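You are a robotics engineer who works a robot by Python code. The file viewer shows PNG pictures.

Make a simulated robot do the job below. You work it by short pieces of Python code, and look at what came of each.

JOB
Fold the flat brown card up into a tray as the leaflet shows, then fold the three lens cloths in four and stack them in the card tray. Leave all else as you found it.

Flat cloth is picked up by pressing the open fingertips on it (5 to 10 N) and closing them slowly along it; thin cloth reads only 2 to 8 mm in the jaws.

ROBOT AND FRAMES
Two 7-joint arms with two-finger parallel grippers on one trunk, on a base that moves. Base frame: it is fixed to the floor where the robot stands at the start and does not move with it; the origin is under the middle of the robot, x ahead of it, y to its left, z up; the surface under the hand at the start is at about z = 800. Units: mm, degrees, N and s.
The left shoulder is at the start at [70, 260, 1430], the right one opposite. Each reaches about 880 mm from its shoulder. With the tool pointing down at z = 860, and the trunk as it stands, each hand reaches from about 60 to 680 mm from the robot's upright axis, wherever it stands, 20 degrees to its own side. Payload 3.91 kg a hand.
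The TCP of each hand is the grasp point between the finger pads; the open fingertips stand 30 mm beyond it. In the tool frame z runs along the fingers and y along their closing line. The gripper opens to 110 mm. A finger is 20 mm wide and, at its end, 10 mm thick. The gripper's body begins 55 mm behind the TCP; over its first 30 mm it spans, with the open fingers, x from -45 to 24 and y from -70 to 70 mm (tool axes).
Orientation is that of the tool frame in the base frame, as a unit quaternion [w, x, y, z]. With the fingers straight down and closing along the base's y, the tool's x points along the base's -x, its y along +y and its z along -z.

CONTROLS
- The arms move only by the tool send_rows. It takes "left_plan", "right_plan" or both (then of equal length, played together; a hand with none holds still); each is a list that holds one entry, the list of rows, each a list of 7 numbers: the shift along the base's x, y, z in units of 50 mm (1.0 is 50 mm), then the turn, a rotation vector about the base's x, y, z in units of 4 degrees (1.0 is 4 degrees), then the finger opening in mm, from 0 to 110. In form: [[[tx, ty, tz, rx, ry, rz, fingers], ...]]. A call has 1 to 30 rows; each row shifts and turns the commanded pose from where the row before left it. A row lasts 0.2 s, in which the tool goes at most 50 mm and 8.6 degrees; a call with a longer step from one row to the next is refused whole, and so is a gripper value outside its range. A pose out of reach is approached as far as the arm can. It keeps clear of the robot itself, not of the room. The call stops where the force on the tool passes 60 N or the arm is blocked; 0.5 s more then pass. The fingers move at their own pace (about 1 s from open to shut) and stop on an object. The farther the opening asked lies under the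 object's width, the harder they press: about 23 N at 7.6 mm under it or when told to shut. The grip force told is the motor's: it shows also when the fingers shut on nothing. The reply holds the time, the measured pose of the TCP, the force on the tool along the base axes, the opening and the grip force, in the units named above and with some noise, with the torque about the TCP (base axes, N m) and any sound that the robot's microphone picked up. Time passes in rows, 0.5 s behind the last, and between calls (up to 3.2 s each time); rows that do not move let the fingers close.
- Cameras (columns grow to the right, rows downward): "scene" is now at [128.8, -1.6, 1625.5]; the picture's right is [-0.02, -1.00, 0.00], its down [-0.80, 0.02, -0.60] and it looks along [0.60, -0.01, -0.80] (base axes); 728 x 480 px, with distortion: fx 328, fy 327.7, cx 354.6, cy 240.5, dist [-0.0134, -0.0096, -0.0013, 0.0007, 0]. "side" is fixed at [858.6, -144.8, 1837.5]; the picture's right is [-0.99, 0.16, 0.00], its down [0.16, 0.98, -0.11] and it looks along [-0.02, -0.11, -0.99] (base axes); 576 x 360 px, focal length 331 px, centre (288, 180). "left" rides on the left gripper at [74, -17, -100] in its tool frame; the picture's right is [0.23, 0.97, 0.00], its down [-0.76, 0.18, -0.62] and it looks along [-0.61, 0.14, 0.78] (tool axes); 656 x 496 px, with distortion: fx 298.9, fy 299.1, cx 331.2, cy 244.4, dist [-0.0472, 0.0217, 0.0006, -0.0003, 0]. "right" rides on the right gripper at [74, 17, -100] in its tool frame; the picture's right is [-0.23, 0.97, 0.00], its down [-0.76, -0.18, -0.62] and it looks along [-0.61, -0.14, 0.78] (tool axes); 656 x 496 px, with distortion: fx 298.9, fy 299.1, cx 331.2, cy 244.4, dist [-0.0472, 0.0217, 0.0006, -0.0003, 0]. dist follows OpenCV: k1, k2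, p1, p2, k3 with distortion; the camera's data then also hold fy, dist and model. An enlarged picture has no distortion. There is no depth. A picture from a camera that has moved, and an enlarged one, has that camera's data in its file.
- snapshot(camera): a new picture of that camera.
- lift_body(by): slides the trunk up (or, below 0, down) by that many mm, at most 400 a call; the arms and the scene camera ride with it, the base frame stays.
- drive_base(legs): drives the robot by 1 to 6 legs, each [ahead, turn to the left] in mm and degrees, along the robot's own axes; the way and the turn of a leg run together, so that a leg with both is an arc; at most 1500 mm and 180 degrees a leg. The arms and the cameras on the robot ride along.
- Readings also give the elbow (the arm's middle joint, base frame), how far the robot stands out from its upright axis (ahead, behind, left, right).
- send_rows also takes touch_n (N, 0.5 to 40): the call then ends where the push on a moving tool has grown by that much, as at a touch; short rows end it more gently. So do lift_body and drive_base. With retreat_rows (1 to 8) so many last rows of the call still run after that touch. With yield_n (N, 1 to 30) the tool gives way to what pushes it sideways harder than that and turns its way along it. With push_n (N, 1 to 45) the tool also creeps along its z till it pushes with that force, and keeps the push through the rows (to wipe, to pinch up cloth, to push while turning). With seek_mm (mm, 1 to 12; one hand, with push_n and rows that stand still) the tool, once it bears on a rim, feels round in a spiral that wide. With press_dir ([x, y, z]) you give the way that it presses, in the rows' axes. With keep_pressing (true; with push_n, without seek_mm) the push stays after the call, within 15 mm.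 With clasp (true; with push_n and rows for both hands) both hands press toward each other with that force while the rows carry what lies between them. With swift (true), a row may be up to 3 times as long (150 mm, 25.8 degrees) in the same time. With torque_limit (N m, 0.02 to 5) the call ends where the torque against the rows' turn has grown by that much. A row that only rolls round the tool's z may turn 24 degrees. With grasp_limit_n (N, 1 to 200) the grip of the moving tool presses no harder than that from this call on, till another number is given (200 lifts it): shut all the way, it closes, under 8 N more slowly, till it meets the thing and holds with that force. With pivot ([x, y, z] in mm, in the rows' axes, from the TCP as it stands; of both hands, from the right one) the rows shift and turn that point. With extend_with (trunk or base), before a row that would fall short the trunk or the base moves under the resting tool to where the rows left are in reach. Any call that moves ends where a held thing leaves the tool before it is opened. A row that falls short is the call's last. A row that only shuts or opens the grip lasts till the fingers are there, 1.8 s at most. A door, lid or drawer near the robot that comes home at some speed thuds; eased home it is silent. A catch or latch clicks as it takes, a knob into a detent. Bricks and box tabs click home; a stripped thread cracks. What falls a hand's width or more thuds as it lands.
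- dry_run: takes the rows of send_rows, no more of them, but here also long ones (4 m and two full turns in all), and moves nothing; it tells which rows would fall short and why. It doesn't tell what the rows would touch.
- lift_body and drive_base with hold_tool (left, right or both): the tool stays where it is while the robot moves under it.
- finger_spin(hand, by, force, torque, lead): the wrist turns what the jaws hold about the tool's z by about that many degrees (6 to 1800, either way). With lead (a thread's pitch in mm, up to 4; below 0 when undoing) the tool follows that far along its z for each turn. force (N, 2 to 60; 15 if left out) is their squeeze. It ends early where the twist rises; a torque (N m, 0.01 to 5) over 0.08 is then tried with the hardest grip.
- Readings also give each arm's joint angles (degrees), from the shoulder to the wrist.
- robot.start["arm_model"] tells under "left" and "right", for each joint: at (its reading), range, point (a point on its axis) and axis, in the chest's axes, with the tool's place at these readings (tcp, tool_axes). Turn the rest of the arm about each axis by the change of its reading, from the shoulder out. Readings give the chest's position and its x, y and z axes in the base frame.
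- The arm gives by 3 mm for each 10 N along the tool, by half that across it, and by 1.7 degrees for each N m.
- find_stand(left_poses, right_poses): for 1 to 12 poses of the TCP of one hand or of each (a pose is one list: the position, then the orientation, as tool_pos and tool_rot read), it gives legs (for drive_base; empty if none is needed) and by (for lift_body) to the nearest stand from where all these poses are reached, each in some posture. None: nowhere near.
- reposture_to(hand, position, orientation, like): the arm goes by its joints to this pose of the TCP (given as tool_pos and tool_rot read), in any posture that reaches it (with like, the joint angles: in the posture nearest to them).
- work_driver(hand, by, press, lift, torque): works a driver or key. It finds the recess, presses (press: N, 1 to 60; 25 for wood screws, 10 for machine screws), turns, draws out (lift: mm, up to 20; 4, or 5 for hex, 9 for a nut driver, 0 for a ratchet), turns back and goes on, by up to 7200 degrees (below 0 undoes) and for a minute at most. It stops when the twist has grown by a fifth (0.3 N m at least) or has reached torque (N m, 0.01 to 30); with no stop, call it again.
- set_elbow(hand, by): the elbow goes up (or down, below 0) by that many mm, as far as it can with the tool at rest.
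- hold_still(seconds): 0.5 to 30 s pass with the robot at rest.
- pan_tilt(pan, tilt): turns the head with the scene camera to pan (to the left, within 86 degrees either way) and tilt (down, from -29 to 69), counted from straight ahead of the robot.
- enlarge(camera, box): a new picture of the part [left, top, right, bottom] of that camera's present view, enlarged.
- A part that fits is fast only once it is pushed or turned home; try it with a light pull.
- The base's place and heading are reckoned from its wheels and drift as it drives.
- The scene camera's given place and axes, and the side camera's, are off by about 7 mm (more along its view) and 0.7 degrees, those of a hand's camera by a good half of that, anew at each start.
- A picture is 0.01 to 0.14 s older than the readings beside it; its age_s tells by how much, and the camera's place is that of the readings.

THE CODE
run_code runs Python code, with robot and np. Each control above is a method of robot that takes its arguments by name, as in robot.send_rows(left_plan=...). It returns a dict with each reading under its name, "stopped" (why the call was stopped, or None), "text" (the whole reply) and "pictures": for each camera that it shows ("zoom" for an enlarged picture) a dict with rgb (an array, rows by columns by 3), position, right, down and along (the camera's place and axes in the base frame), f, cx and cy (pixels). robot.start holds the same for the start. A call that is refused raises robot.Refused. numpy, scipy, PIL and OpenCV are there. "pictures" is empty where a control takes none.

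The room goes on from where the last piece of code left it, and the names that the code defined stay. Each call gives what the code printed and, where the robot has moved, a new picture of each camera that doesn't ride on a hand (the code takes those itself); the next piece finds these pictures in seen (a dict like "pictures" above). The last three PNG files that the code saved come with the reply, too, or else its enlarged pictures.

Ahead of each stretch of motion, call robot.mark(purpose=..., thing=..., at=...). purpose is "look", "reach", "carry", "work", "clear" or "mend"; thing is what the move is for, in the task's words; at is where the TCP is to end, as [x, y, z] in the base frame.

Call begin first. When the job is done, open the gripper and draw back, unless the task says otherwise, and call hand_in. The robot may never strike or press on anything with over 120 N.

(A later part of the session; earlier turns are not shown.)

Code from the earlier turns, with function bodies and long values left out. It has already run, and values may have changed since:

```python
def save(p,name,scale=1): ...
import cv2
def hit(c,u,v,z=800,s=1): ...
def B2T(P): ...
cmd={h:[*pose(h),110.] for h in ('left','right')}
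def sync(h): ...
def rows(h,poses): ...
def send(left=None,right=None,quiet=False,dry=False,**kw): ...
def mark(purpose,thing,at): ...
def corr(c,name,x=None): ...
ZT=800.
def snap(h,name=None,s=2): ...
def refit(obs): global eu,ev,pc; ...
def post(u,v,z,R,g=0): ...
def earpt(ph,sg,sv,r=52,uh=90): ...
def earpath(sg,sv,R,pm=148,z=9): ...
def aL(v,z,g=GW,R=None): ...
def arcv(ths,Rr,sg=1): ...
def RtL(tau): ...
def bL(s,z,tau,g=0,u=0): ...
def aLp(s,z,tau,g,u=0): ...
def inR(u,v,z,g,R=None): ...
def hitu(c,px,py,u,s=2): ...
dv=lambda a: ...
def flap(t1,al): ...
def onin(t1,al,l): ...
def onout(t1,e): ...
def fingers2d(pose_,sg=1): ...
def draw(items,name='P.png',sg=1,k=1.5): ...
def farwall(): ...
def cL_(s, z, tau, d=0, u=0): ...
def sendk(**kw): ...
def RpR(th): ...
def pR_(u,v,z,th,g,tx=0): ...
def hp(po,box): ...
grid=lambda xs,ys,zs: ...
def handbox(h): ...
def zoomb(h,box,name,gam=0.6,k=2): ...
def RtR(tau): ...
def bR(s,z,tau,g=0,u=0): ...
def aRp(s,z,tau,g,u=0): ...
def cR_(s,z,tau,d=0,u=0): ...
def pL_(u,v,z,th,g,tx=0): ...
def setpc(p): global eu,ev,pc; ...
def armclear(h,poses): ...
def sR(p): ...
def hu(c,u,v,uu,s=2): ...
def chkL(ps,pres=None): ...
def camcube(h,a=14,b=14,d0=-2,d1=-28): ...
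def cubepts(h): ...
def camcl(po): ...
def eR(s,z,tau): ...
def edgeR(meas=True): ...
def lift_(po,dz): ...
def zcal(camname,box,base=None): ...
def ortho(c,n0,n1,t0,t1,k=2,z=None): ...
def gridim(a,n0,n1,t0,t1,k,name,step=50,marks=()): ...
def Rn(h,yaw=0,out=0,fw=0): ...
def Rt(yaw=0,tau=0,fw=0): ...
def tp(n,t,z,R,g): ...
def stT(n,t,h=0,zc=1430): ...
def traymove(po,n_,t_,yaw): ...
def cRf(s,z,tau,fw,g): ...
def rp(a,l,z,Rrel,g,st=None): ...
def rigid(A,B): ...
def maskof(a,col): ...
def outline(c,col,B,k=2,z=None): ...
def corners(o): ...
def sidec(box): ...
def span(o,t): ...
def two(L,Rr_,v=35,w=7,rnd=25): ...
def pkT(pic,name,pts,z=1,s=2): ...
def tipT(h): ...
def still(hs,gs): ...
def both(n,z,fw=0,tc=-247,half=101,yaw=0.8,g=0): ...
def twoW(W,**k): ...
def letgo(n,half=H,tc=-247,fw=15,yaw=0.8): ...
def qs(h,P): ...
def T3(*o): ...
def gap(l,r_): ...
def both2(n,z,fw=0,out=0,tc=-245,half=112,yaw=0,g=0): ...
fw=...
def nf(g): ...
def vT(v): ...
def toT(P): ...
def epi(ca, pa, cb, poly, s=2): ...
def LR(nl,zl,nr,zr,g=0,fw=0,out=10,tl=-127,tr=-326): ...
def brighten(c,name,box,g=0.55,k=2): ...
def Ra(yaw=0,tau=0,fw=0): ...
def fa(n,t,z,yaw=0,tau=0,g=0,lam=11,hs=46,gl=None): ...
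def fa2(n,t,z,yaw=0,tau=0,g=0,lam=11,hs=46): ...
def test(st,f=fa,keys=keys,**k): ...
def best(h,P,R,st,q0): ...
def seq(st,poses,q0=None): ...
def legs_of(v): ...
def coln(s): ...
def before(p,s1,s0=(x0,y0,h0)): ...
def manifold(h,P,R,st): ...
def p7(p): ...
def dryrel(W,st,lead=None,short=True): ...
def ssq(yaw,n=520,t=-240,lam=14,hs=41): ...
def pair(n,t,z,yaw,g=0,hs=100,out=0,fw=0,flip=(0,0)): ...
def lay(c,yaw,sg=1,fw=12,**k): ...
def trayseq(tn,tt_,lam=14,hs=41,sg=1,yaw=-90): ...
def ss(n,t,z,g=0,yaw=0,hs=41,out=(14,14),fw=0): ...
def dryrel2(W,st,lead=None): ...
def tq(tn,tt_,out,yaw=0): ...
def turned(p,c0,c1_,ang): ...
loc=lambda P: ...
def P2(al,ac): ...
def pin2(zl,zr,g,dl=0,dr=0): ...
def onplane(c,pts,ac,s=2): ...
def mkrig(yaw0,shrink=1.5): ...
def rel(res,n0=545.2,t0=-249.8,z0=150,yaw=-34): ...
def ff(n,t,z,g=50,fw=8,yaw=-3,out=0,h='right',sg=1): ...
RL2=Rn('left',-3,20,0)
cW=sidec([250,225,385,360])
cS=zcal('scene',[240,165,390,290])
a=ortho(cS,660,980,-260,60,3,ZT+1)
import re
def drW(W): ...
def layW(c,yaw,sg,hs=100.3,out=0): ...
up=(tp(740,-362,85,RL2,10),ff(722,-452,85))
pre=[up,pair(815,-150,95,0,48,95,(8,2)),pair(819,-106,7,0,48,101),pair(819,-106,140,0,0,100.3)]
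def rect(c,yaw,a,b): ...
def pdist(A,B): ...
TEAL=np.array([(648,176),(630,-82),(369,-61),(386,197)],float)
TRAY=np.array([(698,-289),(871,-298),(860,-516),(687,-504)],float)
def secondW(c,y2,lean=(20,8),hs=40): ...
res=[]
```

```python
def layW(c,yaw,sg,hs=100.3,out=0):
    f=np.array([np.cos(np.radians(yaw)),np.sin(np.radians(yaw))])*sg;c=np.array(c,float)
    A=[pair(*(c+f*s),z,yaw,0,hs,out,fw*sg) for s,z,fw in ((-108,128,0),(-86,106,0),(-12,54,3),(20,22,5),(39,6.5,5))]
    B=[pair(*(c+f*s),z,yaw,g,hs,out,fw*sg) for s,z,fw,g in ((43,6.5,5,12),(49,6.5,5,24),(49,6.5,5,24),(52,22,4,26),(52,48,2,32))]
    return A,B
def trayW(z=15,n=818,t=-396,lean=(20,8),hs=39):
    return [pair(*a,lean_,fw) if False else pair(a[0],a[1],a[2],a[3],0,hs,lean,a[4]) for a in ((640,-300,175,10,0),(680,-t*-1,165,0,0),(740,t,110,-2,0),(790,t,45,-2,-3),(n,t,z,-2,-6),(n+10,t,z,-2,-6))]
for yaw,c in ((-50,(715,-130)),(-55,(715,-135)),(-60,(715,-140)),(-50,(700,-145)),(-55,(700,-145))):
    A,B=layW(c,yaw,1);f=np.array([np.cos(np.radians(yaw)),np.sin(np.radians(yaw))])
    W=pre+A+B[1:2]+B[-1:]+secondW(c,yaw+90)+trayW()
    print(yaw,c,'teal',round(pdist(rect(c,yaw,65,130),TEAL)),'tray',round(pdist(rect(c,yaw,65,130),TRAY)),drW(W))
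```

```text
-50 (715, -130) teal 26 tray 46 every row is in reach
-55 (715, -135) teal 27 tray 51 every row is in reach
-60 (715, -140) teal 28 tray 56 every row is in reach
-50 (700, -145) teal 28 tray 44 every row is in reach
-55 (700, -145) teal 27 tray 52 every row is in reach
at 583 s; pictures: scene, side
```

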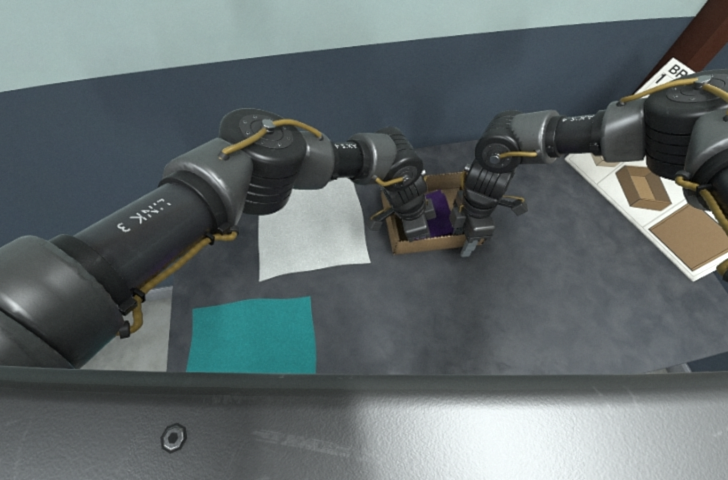

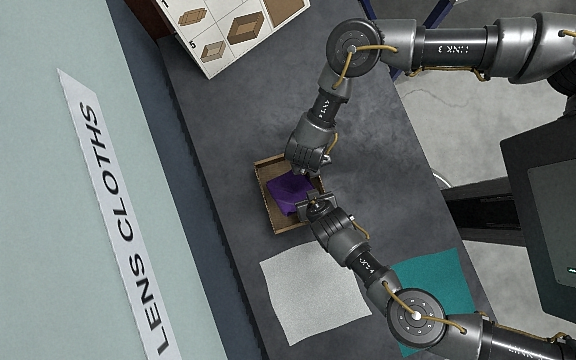

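```python
W=[(tp(736,-362,40,RL2,0),ff(723,-453,42)),(tp(745,-335,88,RL2,14),ff(726,-450,86)),pair(790,-250,92,0,48,92,(10,2),2),pair(819,-125,72,0,48,101,(2,0)),pair(819,-106,30,0,48,101),pair(819,-106,7,0,48,101)]
pl_=twoW(W,v=36,w=6,rnd=22);print(len(pl_['left']),min(gap(a,b) for a,b in zip(pl_['left'],pl_['right'])))
send(**pl_,dry=True)
mark('reach','white lens cloth',W[-1][1][0])
r=send(**pl_)
print(tipT('left'),tipT('right'))
pL=snap('left','L.png',2);pR=snap('right','R.png',2)
cD2=sidec([255,160,335,235]);a=ortho(cD2,670,880,-520,-280,4,ZT+6);a=((a/255.)**0.65*255).astype('u1');gridim(a,670,880,-520,-280,4,'D.png',20)
```

```text
15 25
every row is in reach
t 587.2 stopped: None
  left [802.3 160.8 836.2] z [-0.001, -0.004, -1.0] F [-0.3, -0.7, 0.0] M [0.09, -0.04, -0.01] w 48.1 g 0.1 q [77.4, 21.6, -119.0, 78.2, -54.7, -4.9, 68.8] el [688.0, 314.0, 1239.0]
  right [845.  -38.9 833.5] z [-0.009, 0.002, -1.0] F [0.0, -0.5, 1.2] M [0.07, 0.0, 0.02] w 49.4 g 0.1 q [70.7, -21.0, -128.1, 25.6, -59.3, 18.4, 47.2] el [667.0, -163.0, 1201.0]
  > left joints allow a turn about the tool's z of: [250.0, -120.0]
  > right joints allow a turn about the tool's z of: [20.0, -240.0]
  > stops so far: 6, the hardest at 78 N
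[818.2  -3.9   6.2] [ 819.7 -207.9    3.5]
at 587 s; pictures: scene, side, L.png, R.png, D.png
```

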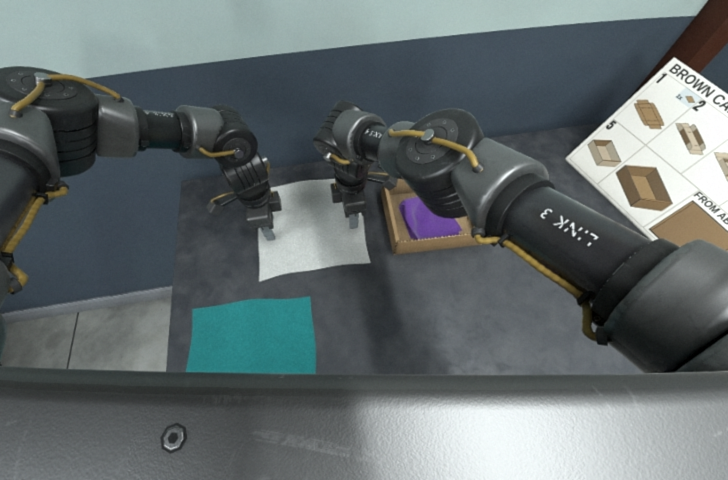

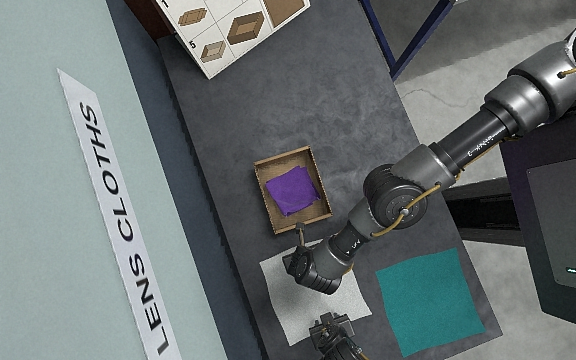

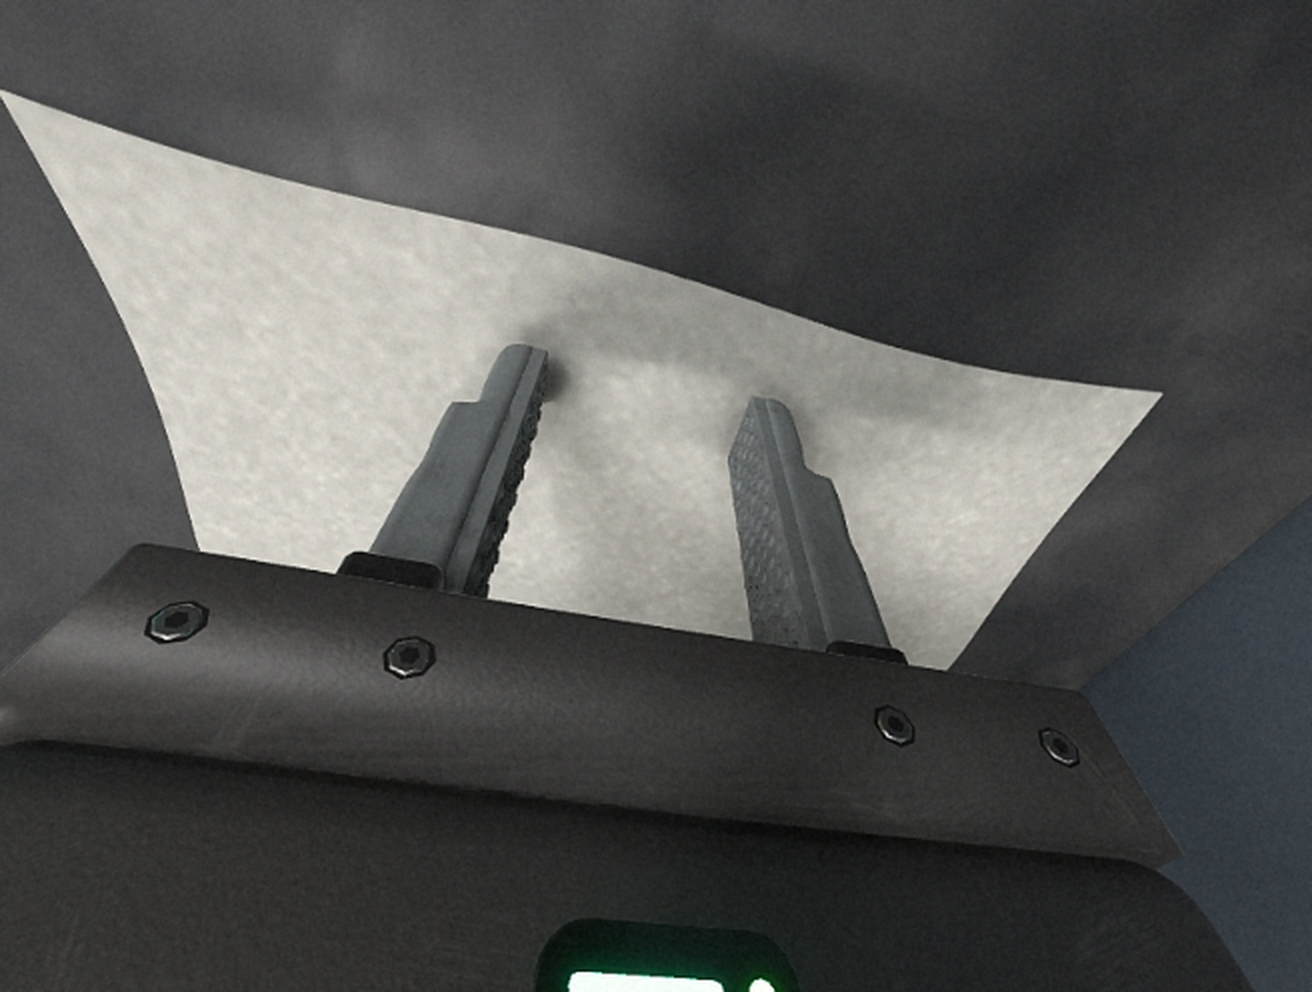

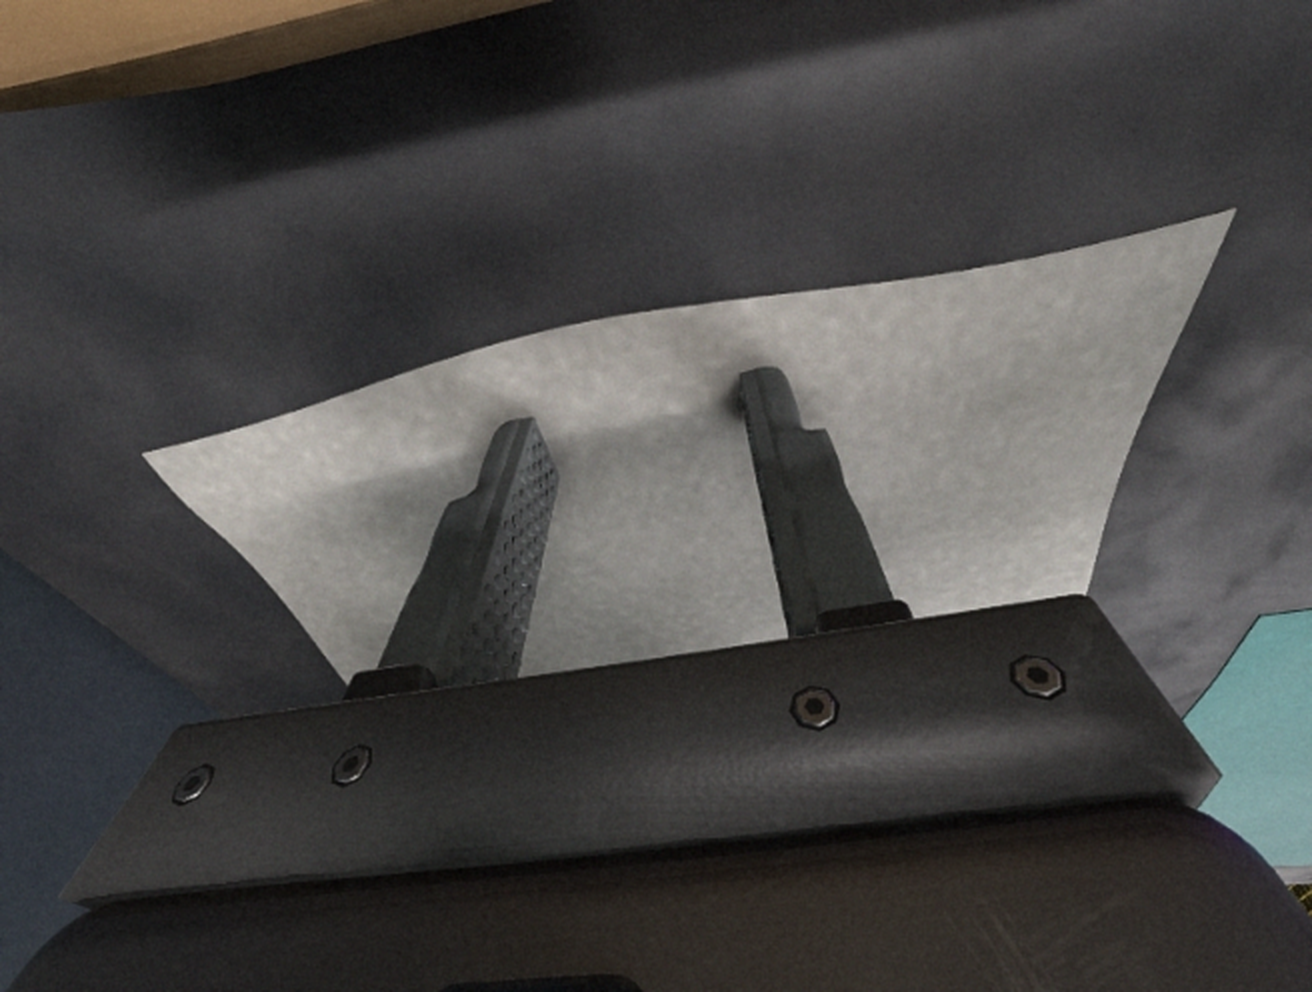

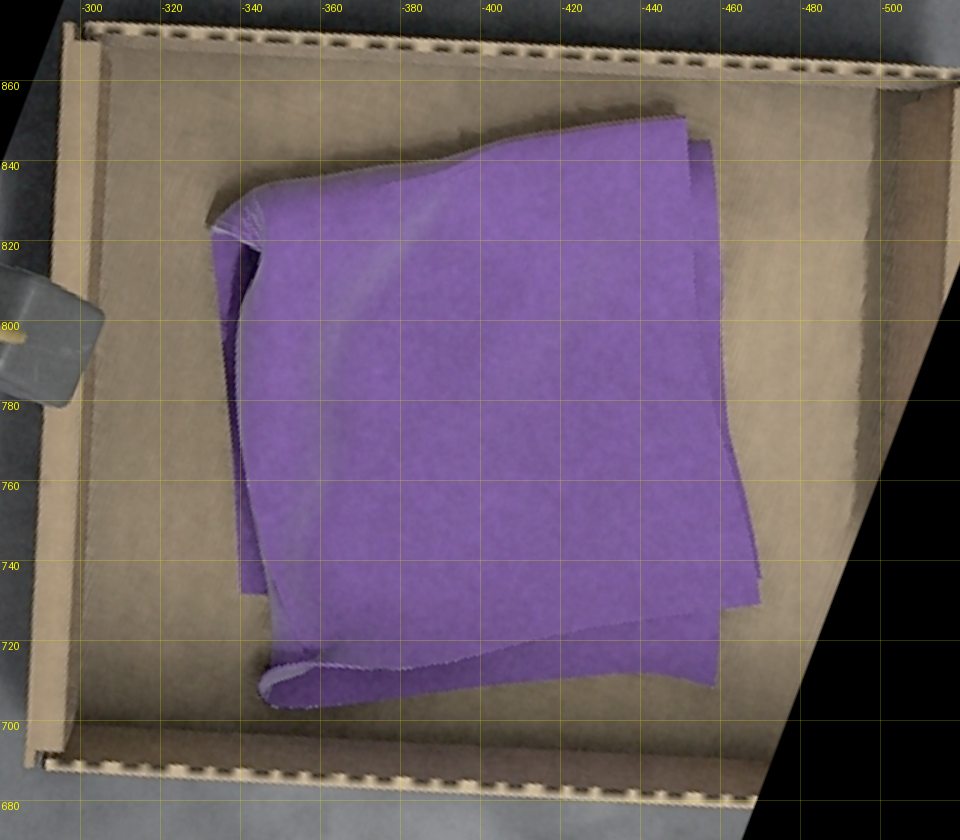

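```python
cl=corr(pL,'left');cr=corr(pR,'right')
print('left cam',[B2T(hit(cl,u,v,ZT+1,2))[:2].round(1).tolist() for u,v in ((0,90),(1162,393))],'right cam',[B2T(hit(cr,u,v,ZT+1,2))[:2].round(1).tolist() for u,v in ((1236,208),(142,453))])
HS=['left','right']
mark('work','white lens cloth: pinch the centre line',cmd['right'][0])
r=send(**still(HS,[48]*6+[44,40,36,32,28,24,20,20,20]),push_n=7)
print(tipT('left'),tipT('right'))
pL=snap('left','L.png',2);pR=snap('right','R.png',2)
```

```text
left cam [[688.1, 30.8], [945.9, 29.2]] right cam [[688.6, -229.4], [948.8, -230.2]]
t 592.6 stopped: None
  left [801.9 159.8 831.2] z [0.003, 0.0, -1.0] F [-0.8, -1.0, 6.4] M [0.11, 0.02, 0.01] w 19.4 g 0.9 q [76.6, 21.2, -118.9, 77.1, -54.5, -5.2, 68.2] el [687.0, 311.0, 1235.0]
  right [844.4 -38.  831.8] z [-0.002, -0.006, -1.0] F [0.4, -0.3, 6.2] M [0.03, -0.09, 0.02] w 19.6 g 0.4 q [69.8, -22.2, -129.1, 22.9, -59.5, 19.1, 46.3] el [661.0, -156.0, 1197.0]
  > left joints allow a turn about the tool's z of: [250.0, -120.0]
  > right joints allow a turn about the tool's z of: [0.0, -240.0]
  > stops so far: 6, the hardest at 78 N
[817.7  -4.7   1.2] [ 819.4 -207.2    1.8]
at 593 s; pictures: scene, side, L.png, R.png
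```

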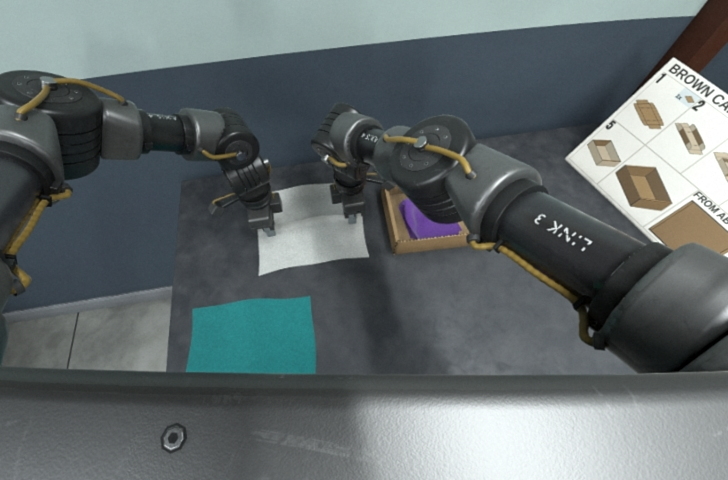

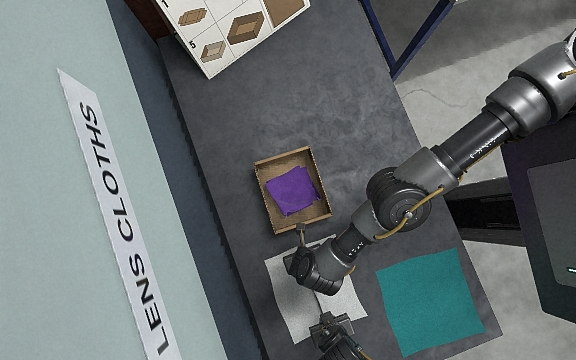

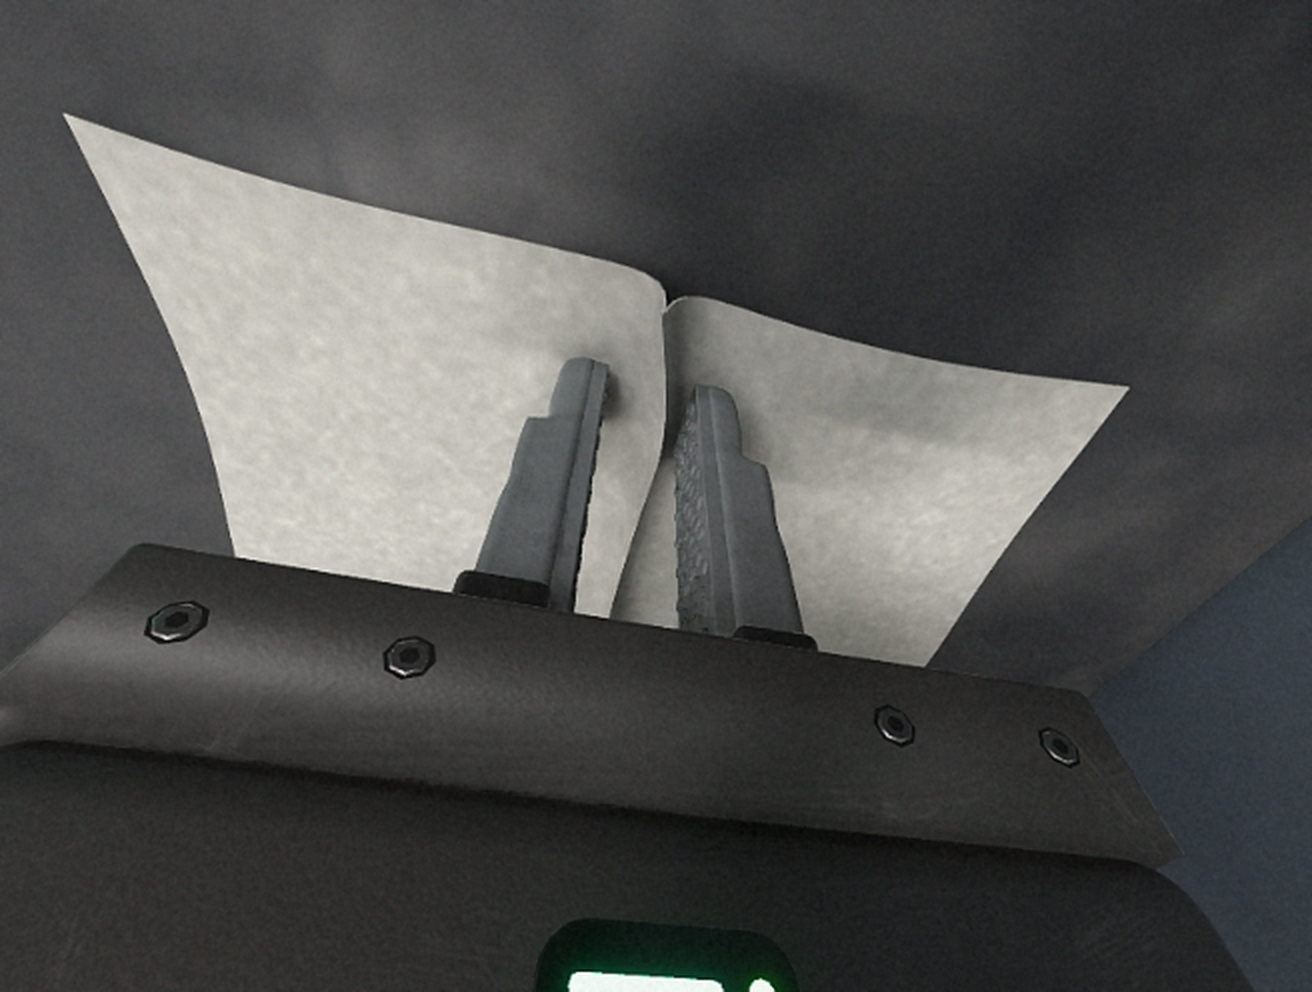

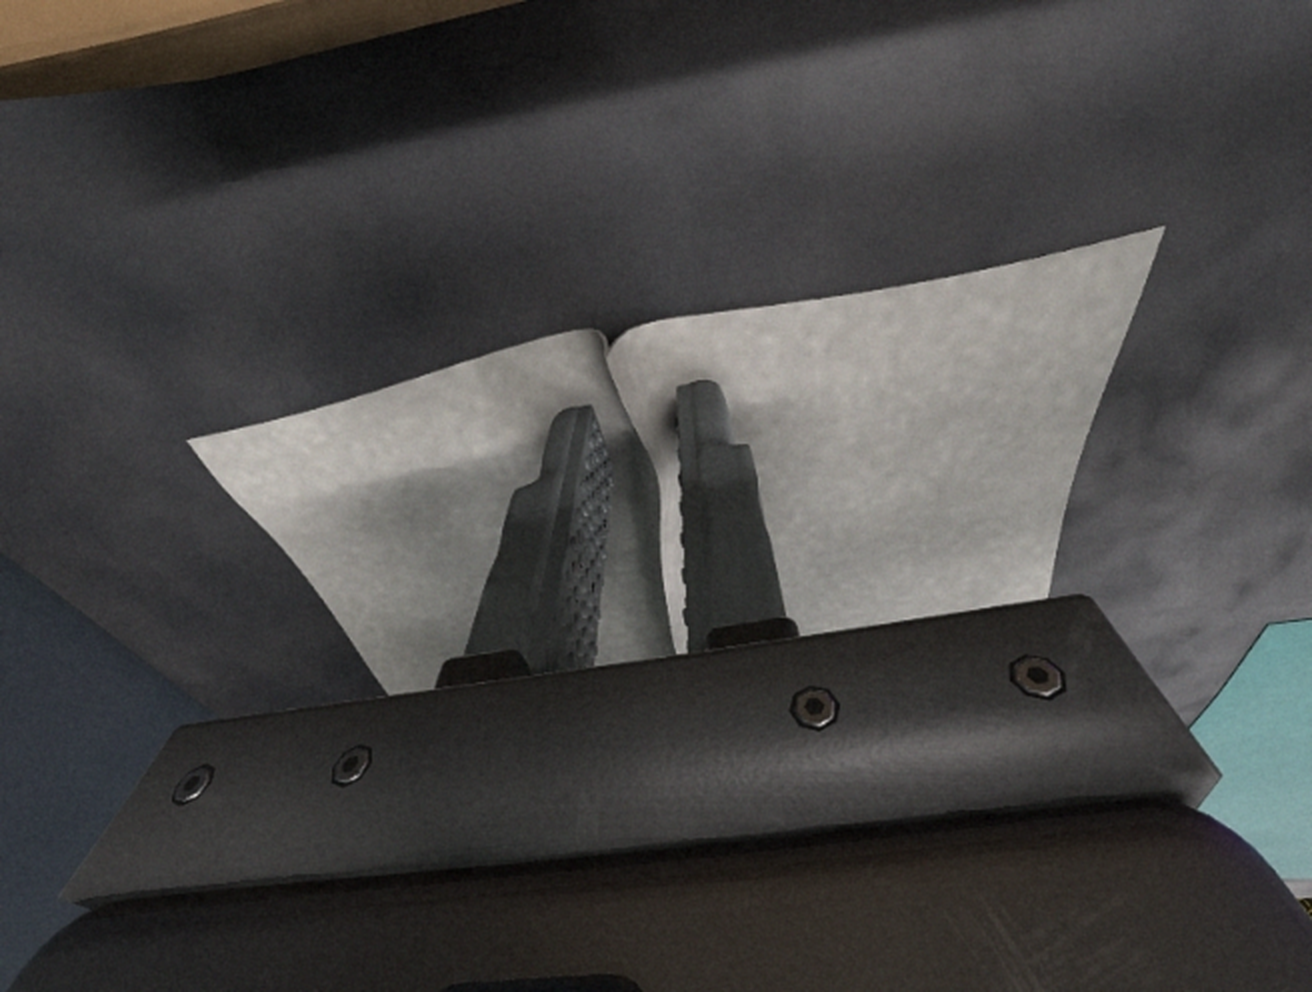

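```python
def softshut(HS,dz=3):
    pl={h:[(cmd[h][0]+[0,0,z],cmd[h][1],g) for z,g in ((dz*.6,20),(dz,17),(dz,14),(dz,10),(dz,6),(dz,4.5),(dz,0),(dz,0),(dz,0))] for h in HS}
    r=send(**pl,grasp_limit_n=3)
    for h in HS: cmd[h][2]=0.
    return r
r=softshut(HS)
print(tipT('left'),tipT('right'))
pL=snap('left','L.png',2);pR=snap('right','R.png',2)
```

```text
t 600.9 stopped: None
  left [801.9 160.9 831.4] z [0.002, -0.001, -1.0] F [-0.2, -0.5, 0.2] M [0.05, -0.07, -0.01] w 2.3 g 2.9 q [76.7, 21.5, -118.7, 77.5, -54.6, -5.4, 68.2] el [687.0, 313.0, 1235.0]
  right [844.7 -38.4 832. ] z [-0.007, -0.002, -1.0] F [0.1, -0.3, 1.6] M [0.04, 0.02, 0.02] w 2.5 g 3.1 q [70.0, -21.8, -128.1, 23.6, -59.8, 18.4, 46.0] el [663.0, -159.0, 1197.9]
  > left joints allow a turn about the tool's z of: [250.0, -120.0]
  > right joints allow a turn about the tool's z of: [10.0, -240.0]
  > stops so far: 6, the hardest at 78 N
[817.9  -3.7   1.4] [ 819.5 -207.5    2. ]
at 601 s; pictures: scene, side, L.png, R.png
```

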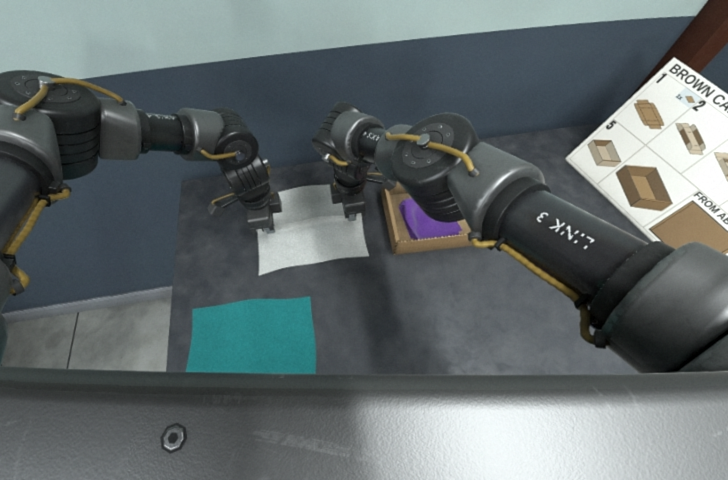

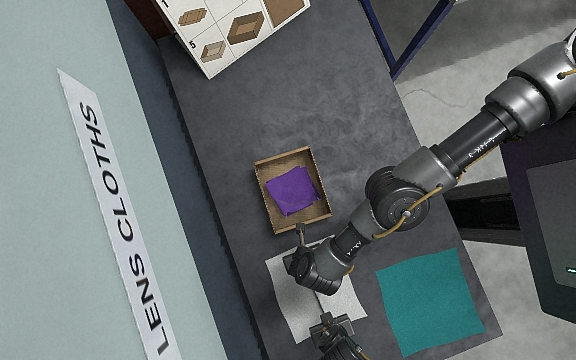

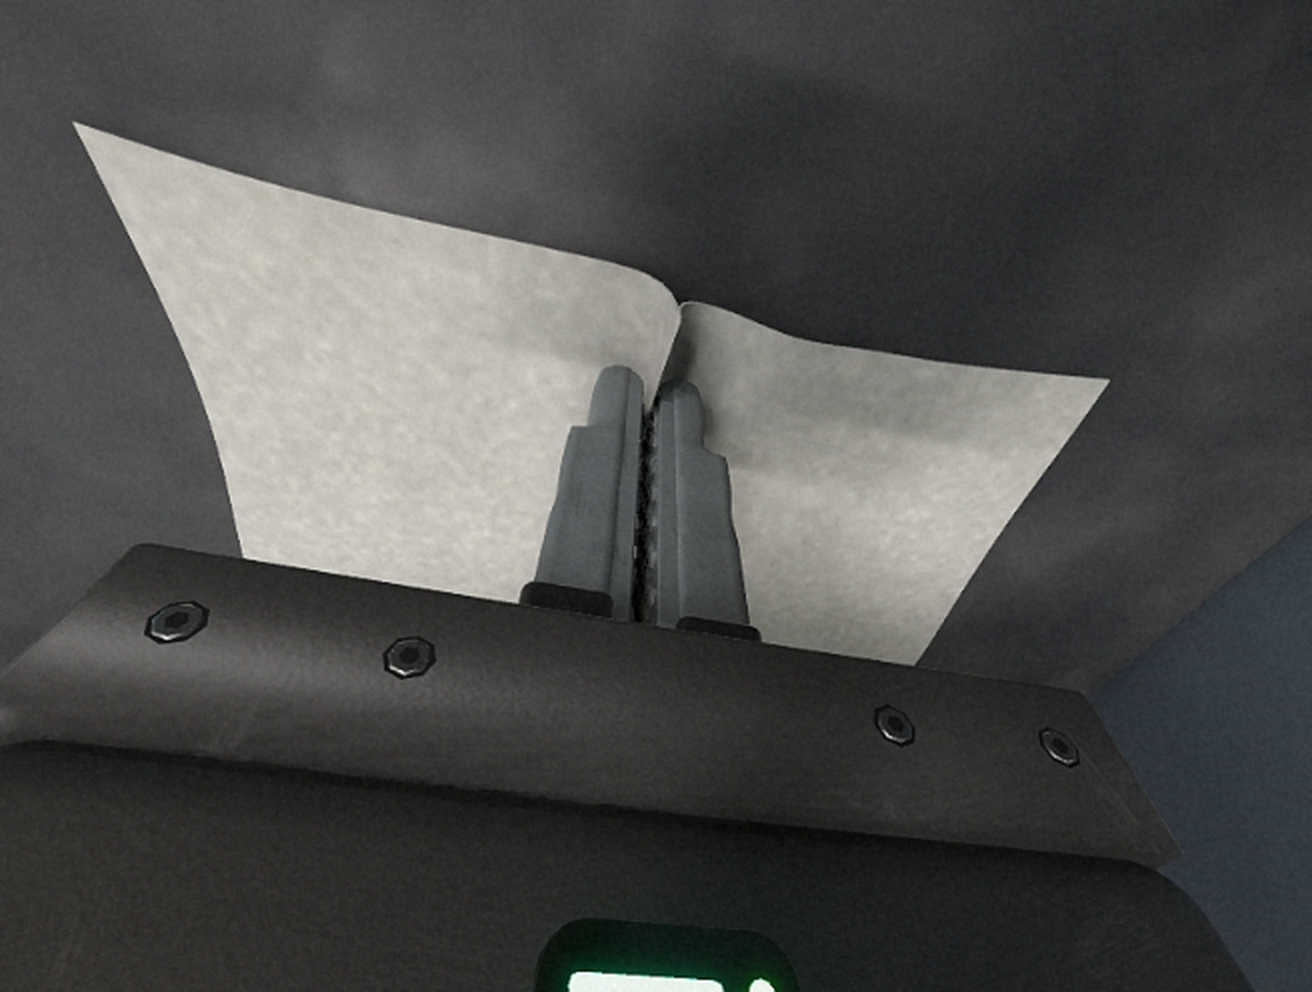

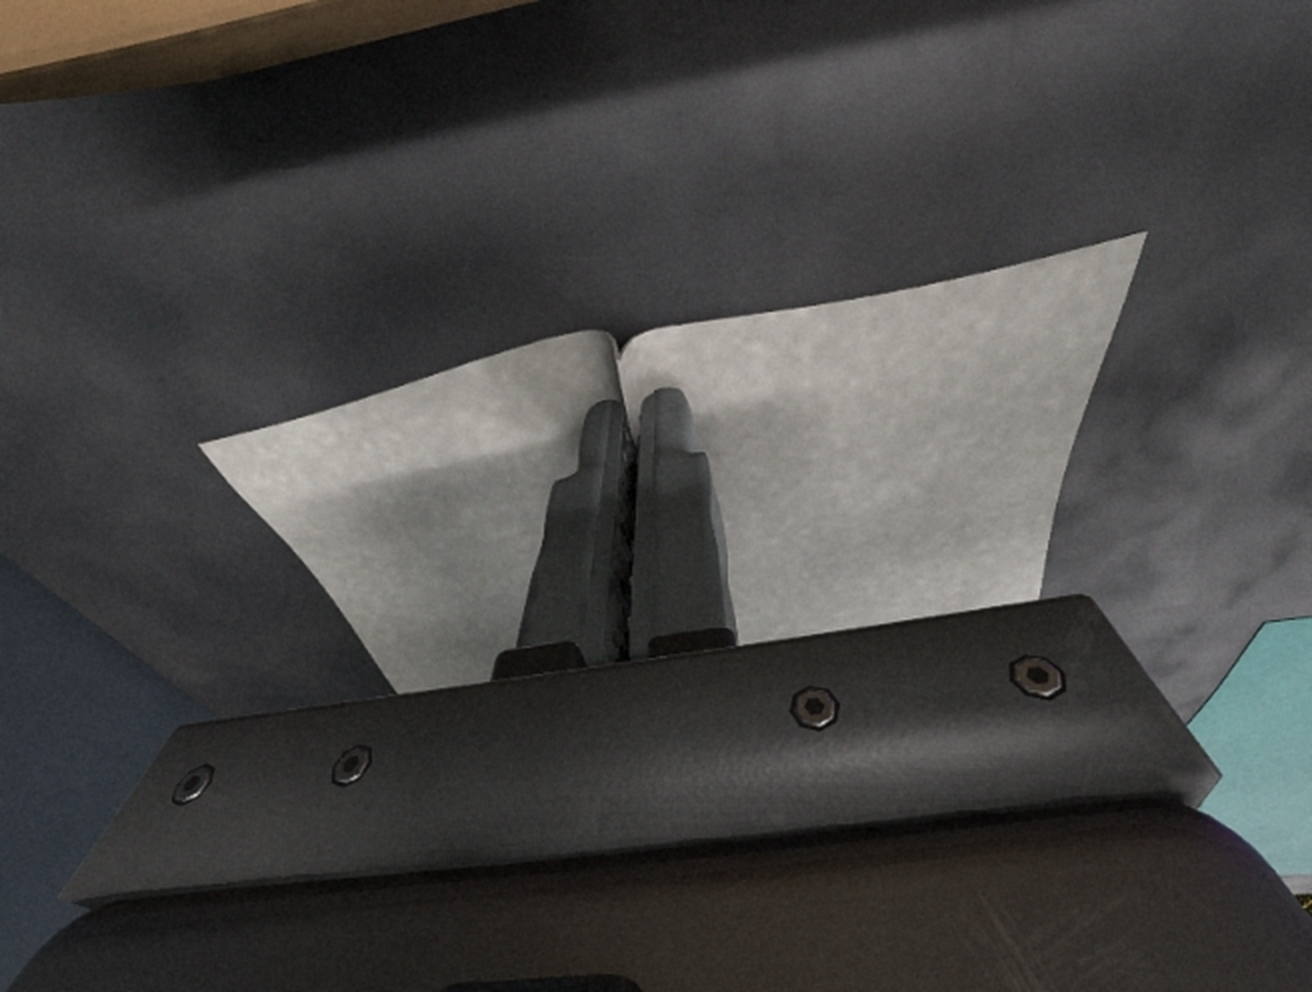

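```python
for h in HS: sync(h);cmd[h][2]=0.
RG3=mkrig(0,1.5)
c0=(tipT('left')+tipT('right'))/2
def rigpath(RG,wps,v=25,w=5,rnd=15,span=100):
    """wps: (n,t,z,yaw,fw,g), first = present; returns rows for both hands and the parameters"""
    A=np.array(wps,float);d=np.diff(A,axis=0)
    cost=np.maximum.reduce([(np.linalg.norm(d[:,:3],axis=1)+0.5*np.abs(np.radians(d[:,3]))*span)/v,np.abs(d[:,3])/w,np.abs(d[:,4])/w,np.abs(d[:,5])/20,np.full(len(d),1e-3)])
    S=np.r_[0,np.cumsum(cost)];L=S[-1];N=int(np.ceil(L+1.5));vel=np.ones(N)
    if N>=4: vel[0]=vel[-1]=.4
    if N>=7: vel[1]=vel[-2]=.8
    s=np.cumsum(vel)/vel.sum()*L;f=lambda x:np.array([np.interp(x,S,A[:,k]) for k in range(6)]);out=[]
    for x in s:
        x=min(x,L);hw=min(rnd/v,x,L-x);p=np.mean([f(x+e) for e in np.linspace(-hw,hw,7)],0);p[5]=f(x)[5];out.append(p)
    P=[RG(*p) for p in out];return dict(left=[p[0] for p in P],right=[p[1] for p in P]),out
Y1=-55;C1=np.array([715,-137.]);F1=np.array([np.cos(np.radians(Y1)),np.sin(np.radians(Y1))])
st=tuple(C1-108*F1)+(130,Y1,0,0)
wps=[(*c0,0,0,0),(c0[0],c0[1],112,0,0,0),(c0[0]-25,c0[1]+8,135,-7,0,0),st]
pl_,pp=rigpath(RG3,wps,v=26,w=5.5,rnd=20);print(len(pp))
send(**pl_,dry=True)
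mark('work','white lens cloth: fold in half',pl_['right'][-1][0])
r=send(**pl_)
print(tipT('left'),tipT('right'))
pL=snap('left','L.png',2);pR=snap('right','R.png',2)
cS=zcal('scene',[200,180,400,340]);save(cS,'S.png',1)
```

```text
rig centre [ 818.7 -105.6    1.7] span 203.8
17
every row is in reach
t 605.0 stopped: None
  left [719.1 157.4 959.6] z [0.002, 0.001, -1.0] F [-0.2, -0.8, 0.1] M [0.07, -0.01, 0.01] w 2.3 g 3.2 q [92.7, 29.3, -119.4, 113.6, -63.1, -8.7, 37.4] el [681.0, 361.0, 1335.0]
  right [581.1   9.  960.6] z [-0.005, 0.007, -1.0] F [0.0, -0.3, 1.3] M [0.08, -0.02, 0.02] w 2.5 g 2.8 q [85.3, -16.9, -109.0, 106.3, -73.8, -9.2, 166.9] el [700.0, -183.0, 1294.0]
  > left joints allow a turn about the tool's z of: [210.0, -130.0]
  > right joints allow a turn about the tool's z of: [0.0, -340.0]
  > stops so far: 6, the hardest at 78 N
[736.1   9.6 129.6] [ 570.9 -107.8  130.6]
at 605 s; pictures: scene, side, L.png, R.png, S.png
```

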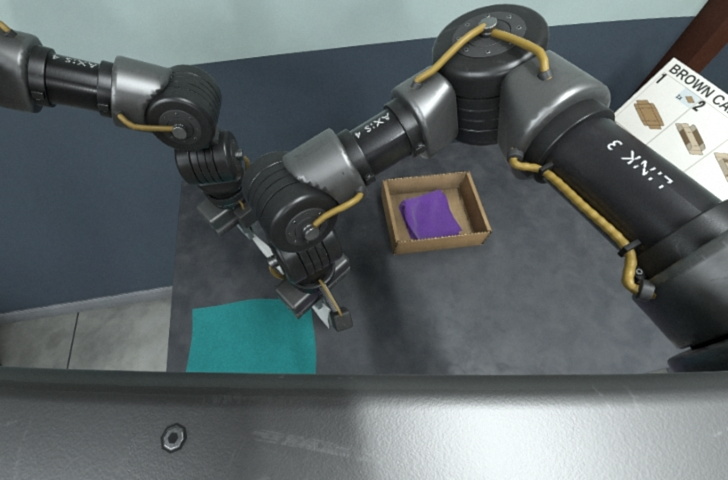

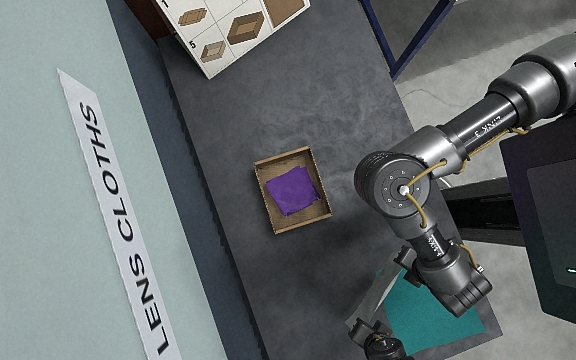

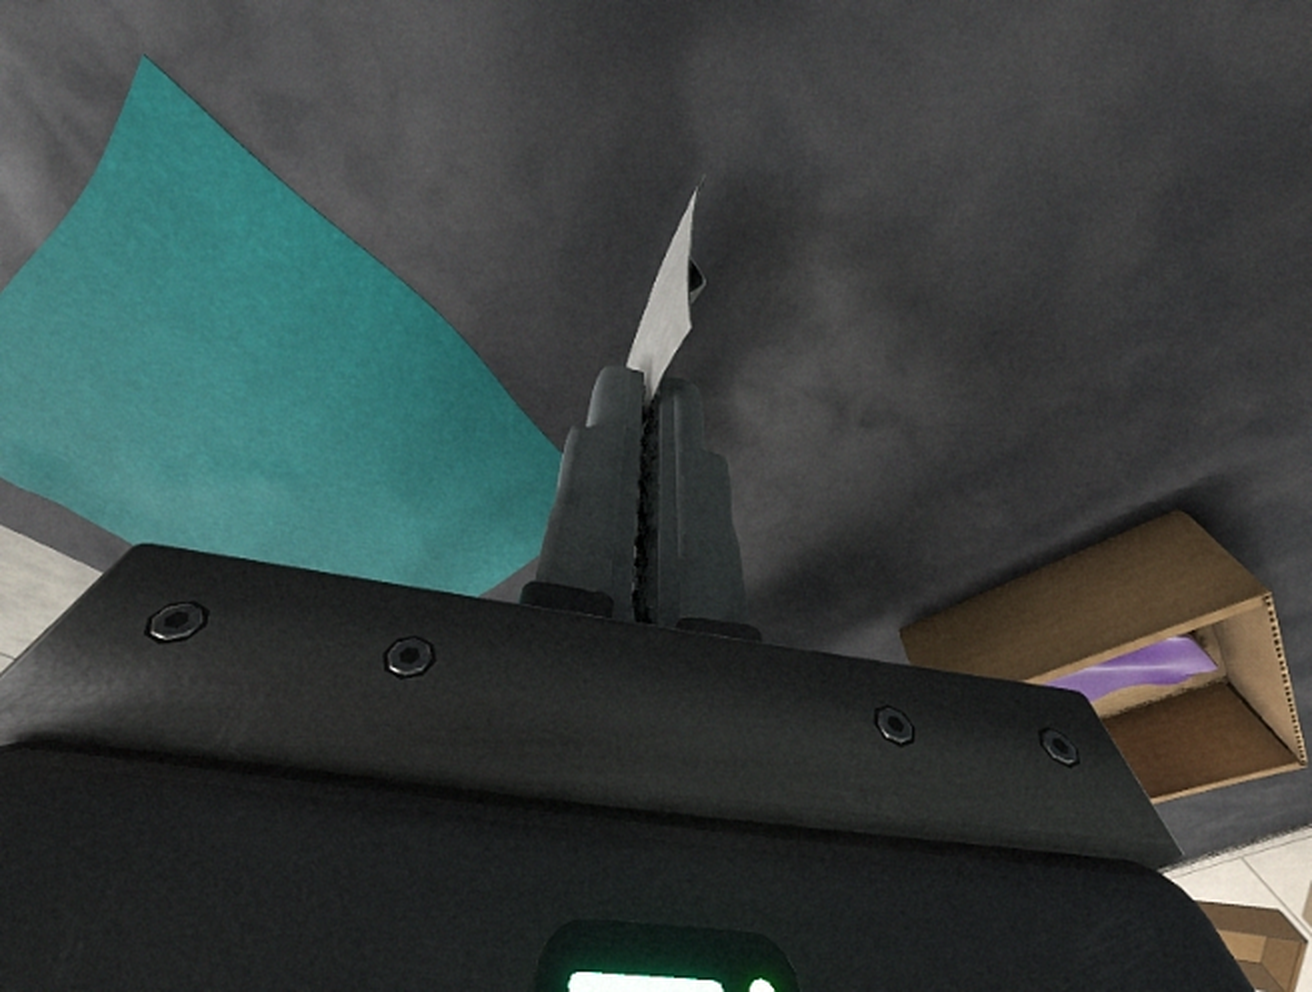

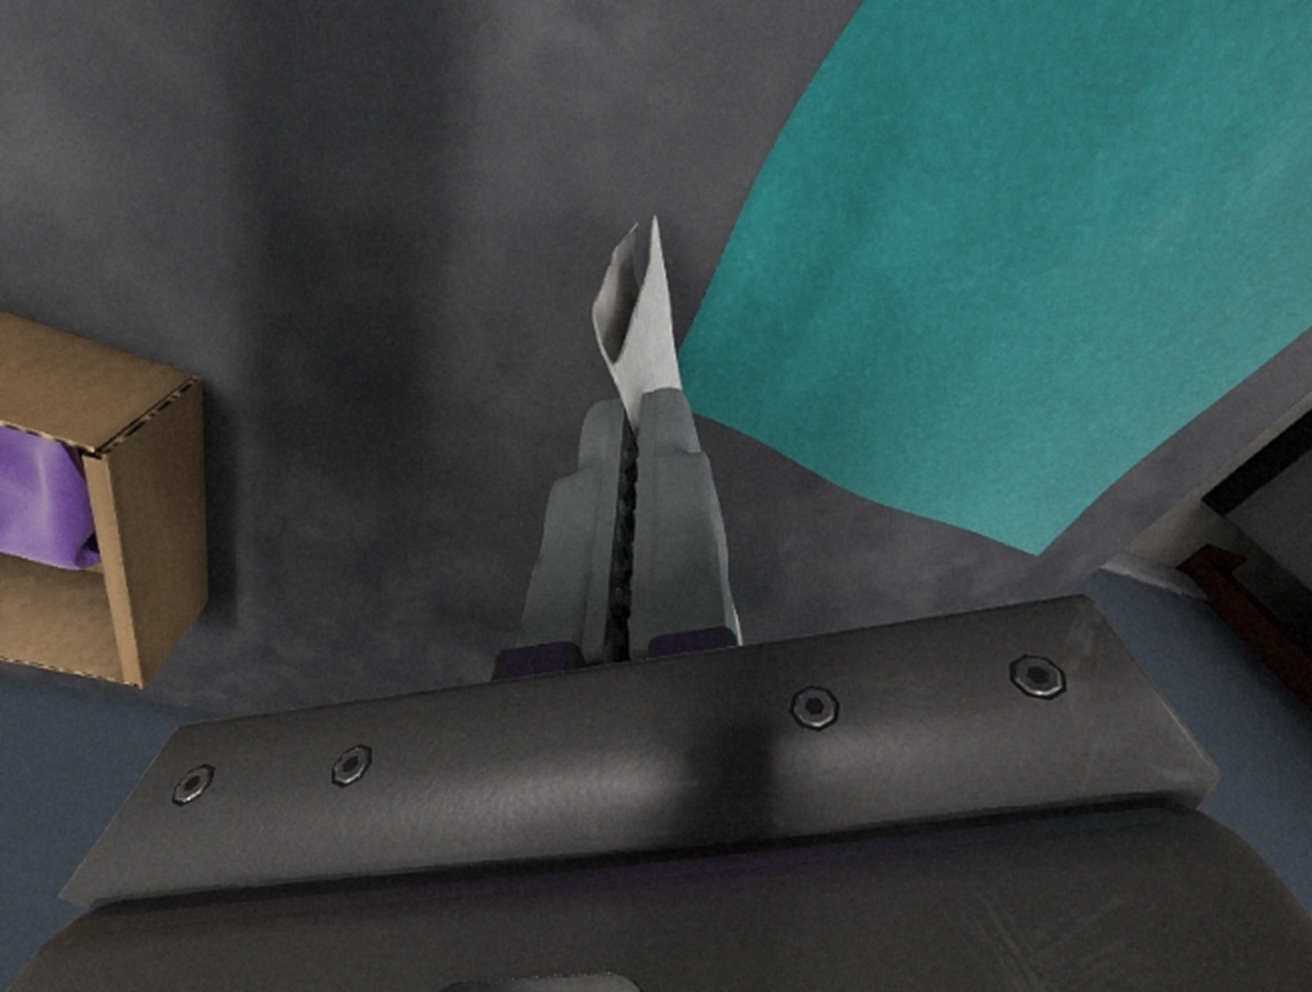

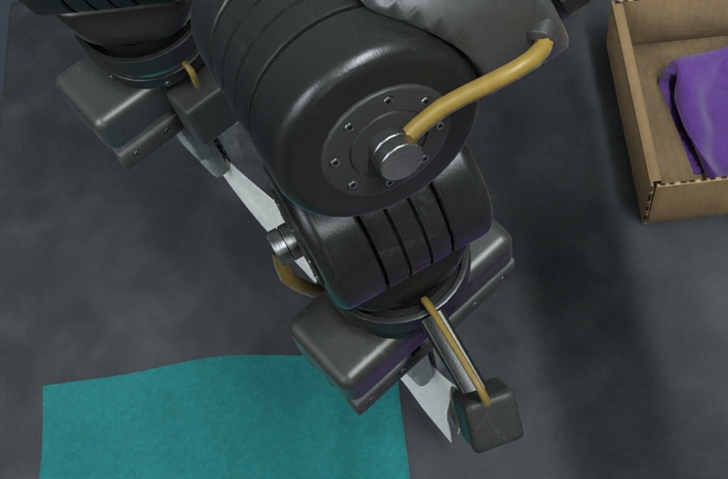

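```python
def S1(s,z,fw=0,g=0,C=None,Y=None):
    C=C1 if C is None else C;Y=Y1 if Y is None else Y
    return tuple(C+s*np.array([np.cos(np.radians(Y)),np.sin(np.radians(Y))]))+(z,Y,fw,g)
wps=[st,S1(-80,112),S1(-10,56,3),S1(22,24,5),S1(43,6.5,5)]
pl_,pp=rigpath(RG3,wps,v=16,w=5.5,rnd=10);print(len(pp))
send(**pl_,dry=True)
mark('work','white lens cloth: lay it folded in half',pl_['right'][-1][0])
r=send(**pl_)
print(tipT('left'),tipT('right'))
pL=snap('left','L.png',2);pR=snap('right','R.png',2)
cW=sidec([290,205,440,355]);a=ortho(cW,550,880,-300,30,3,ZT+2);gridim(a,550,880,-300,30,3,'D.png',20)
```

```text
14
every row is in reach
t 608.6 stopped: None
  left [830.3  52.2 836.4] z [-0.061, 0.061, -0.996] F [-0.3, -0.4, 0.0] M [0.04, -0.02, 0.0] w 2.3 g 2.8 q [77.5, 0.0, -124.7, 57.0, -58.6, 8.4, 18.1] el [706.0, 174.0, 1235.0]
  right [692.1 -96.  837. ] z [-0.063, 0.06, -0.996] F [0.2, -0.3, 1.3] M [0.05, 0.02, 0.02] w 2.5 g 3.1 q [75.2, 3.0, -119.4, 89.4, -56.3, -10.7, 130.0] el [714.0, -313.0, 1223.0]
  > left joints allow a turn about the tool's z of: [200.0, -180.0]
  > right joints allow a turn about the tool's z of: [50.0, -310.0]
  > stops so far: 6, the hardest at 78 N
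[ 822.4 -113.7    6.5] [ 657.2 -231.1    7.1]
at 609 s; pictures: scene, side, L.png, R.png, D.png
```

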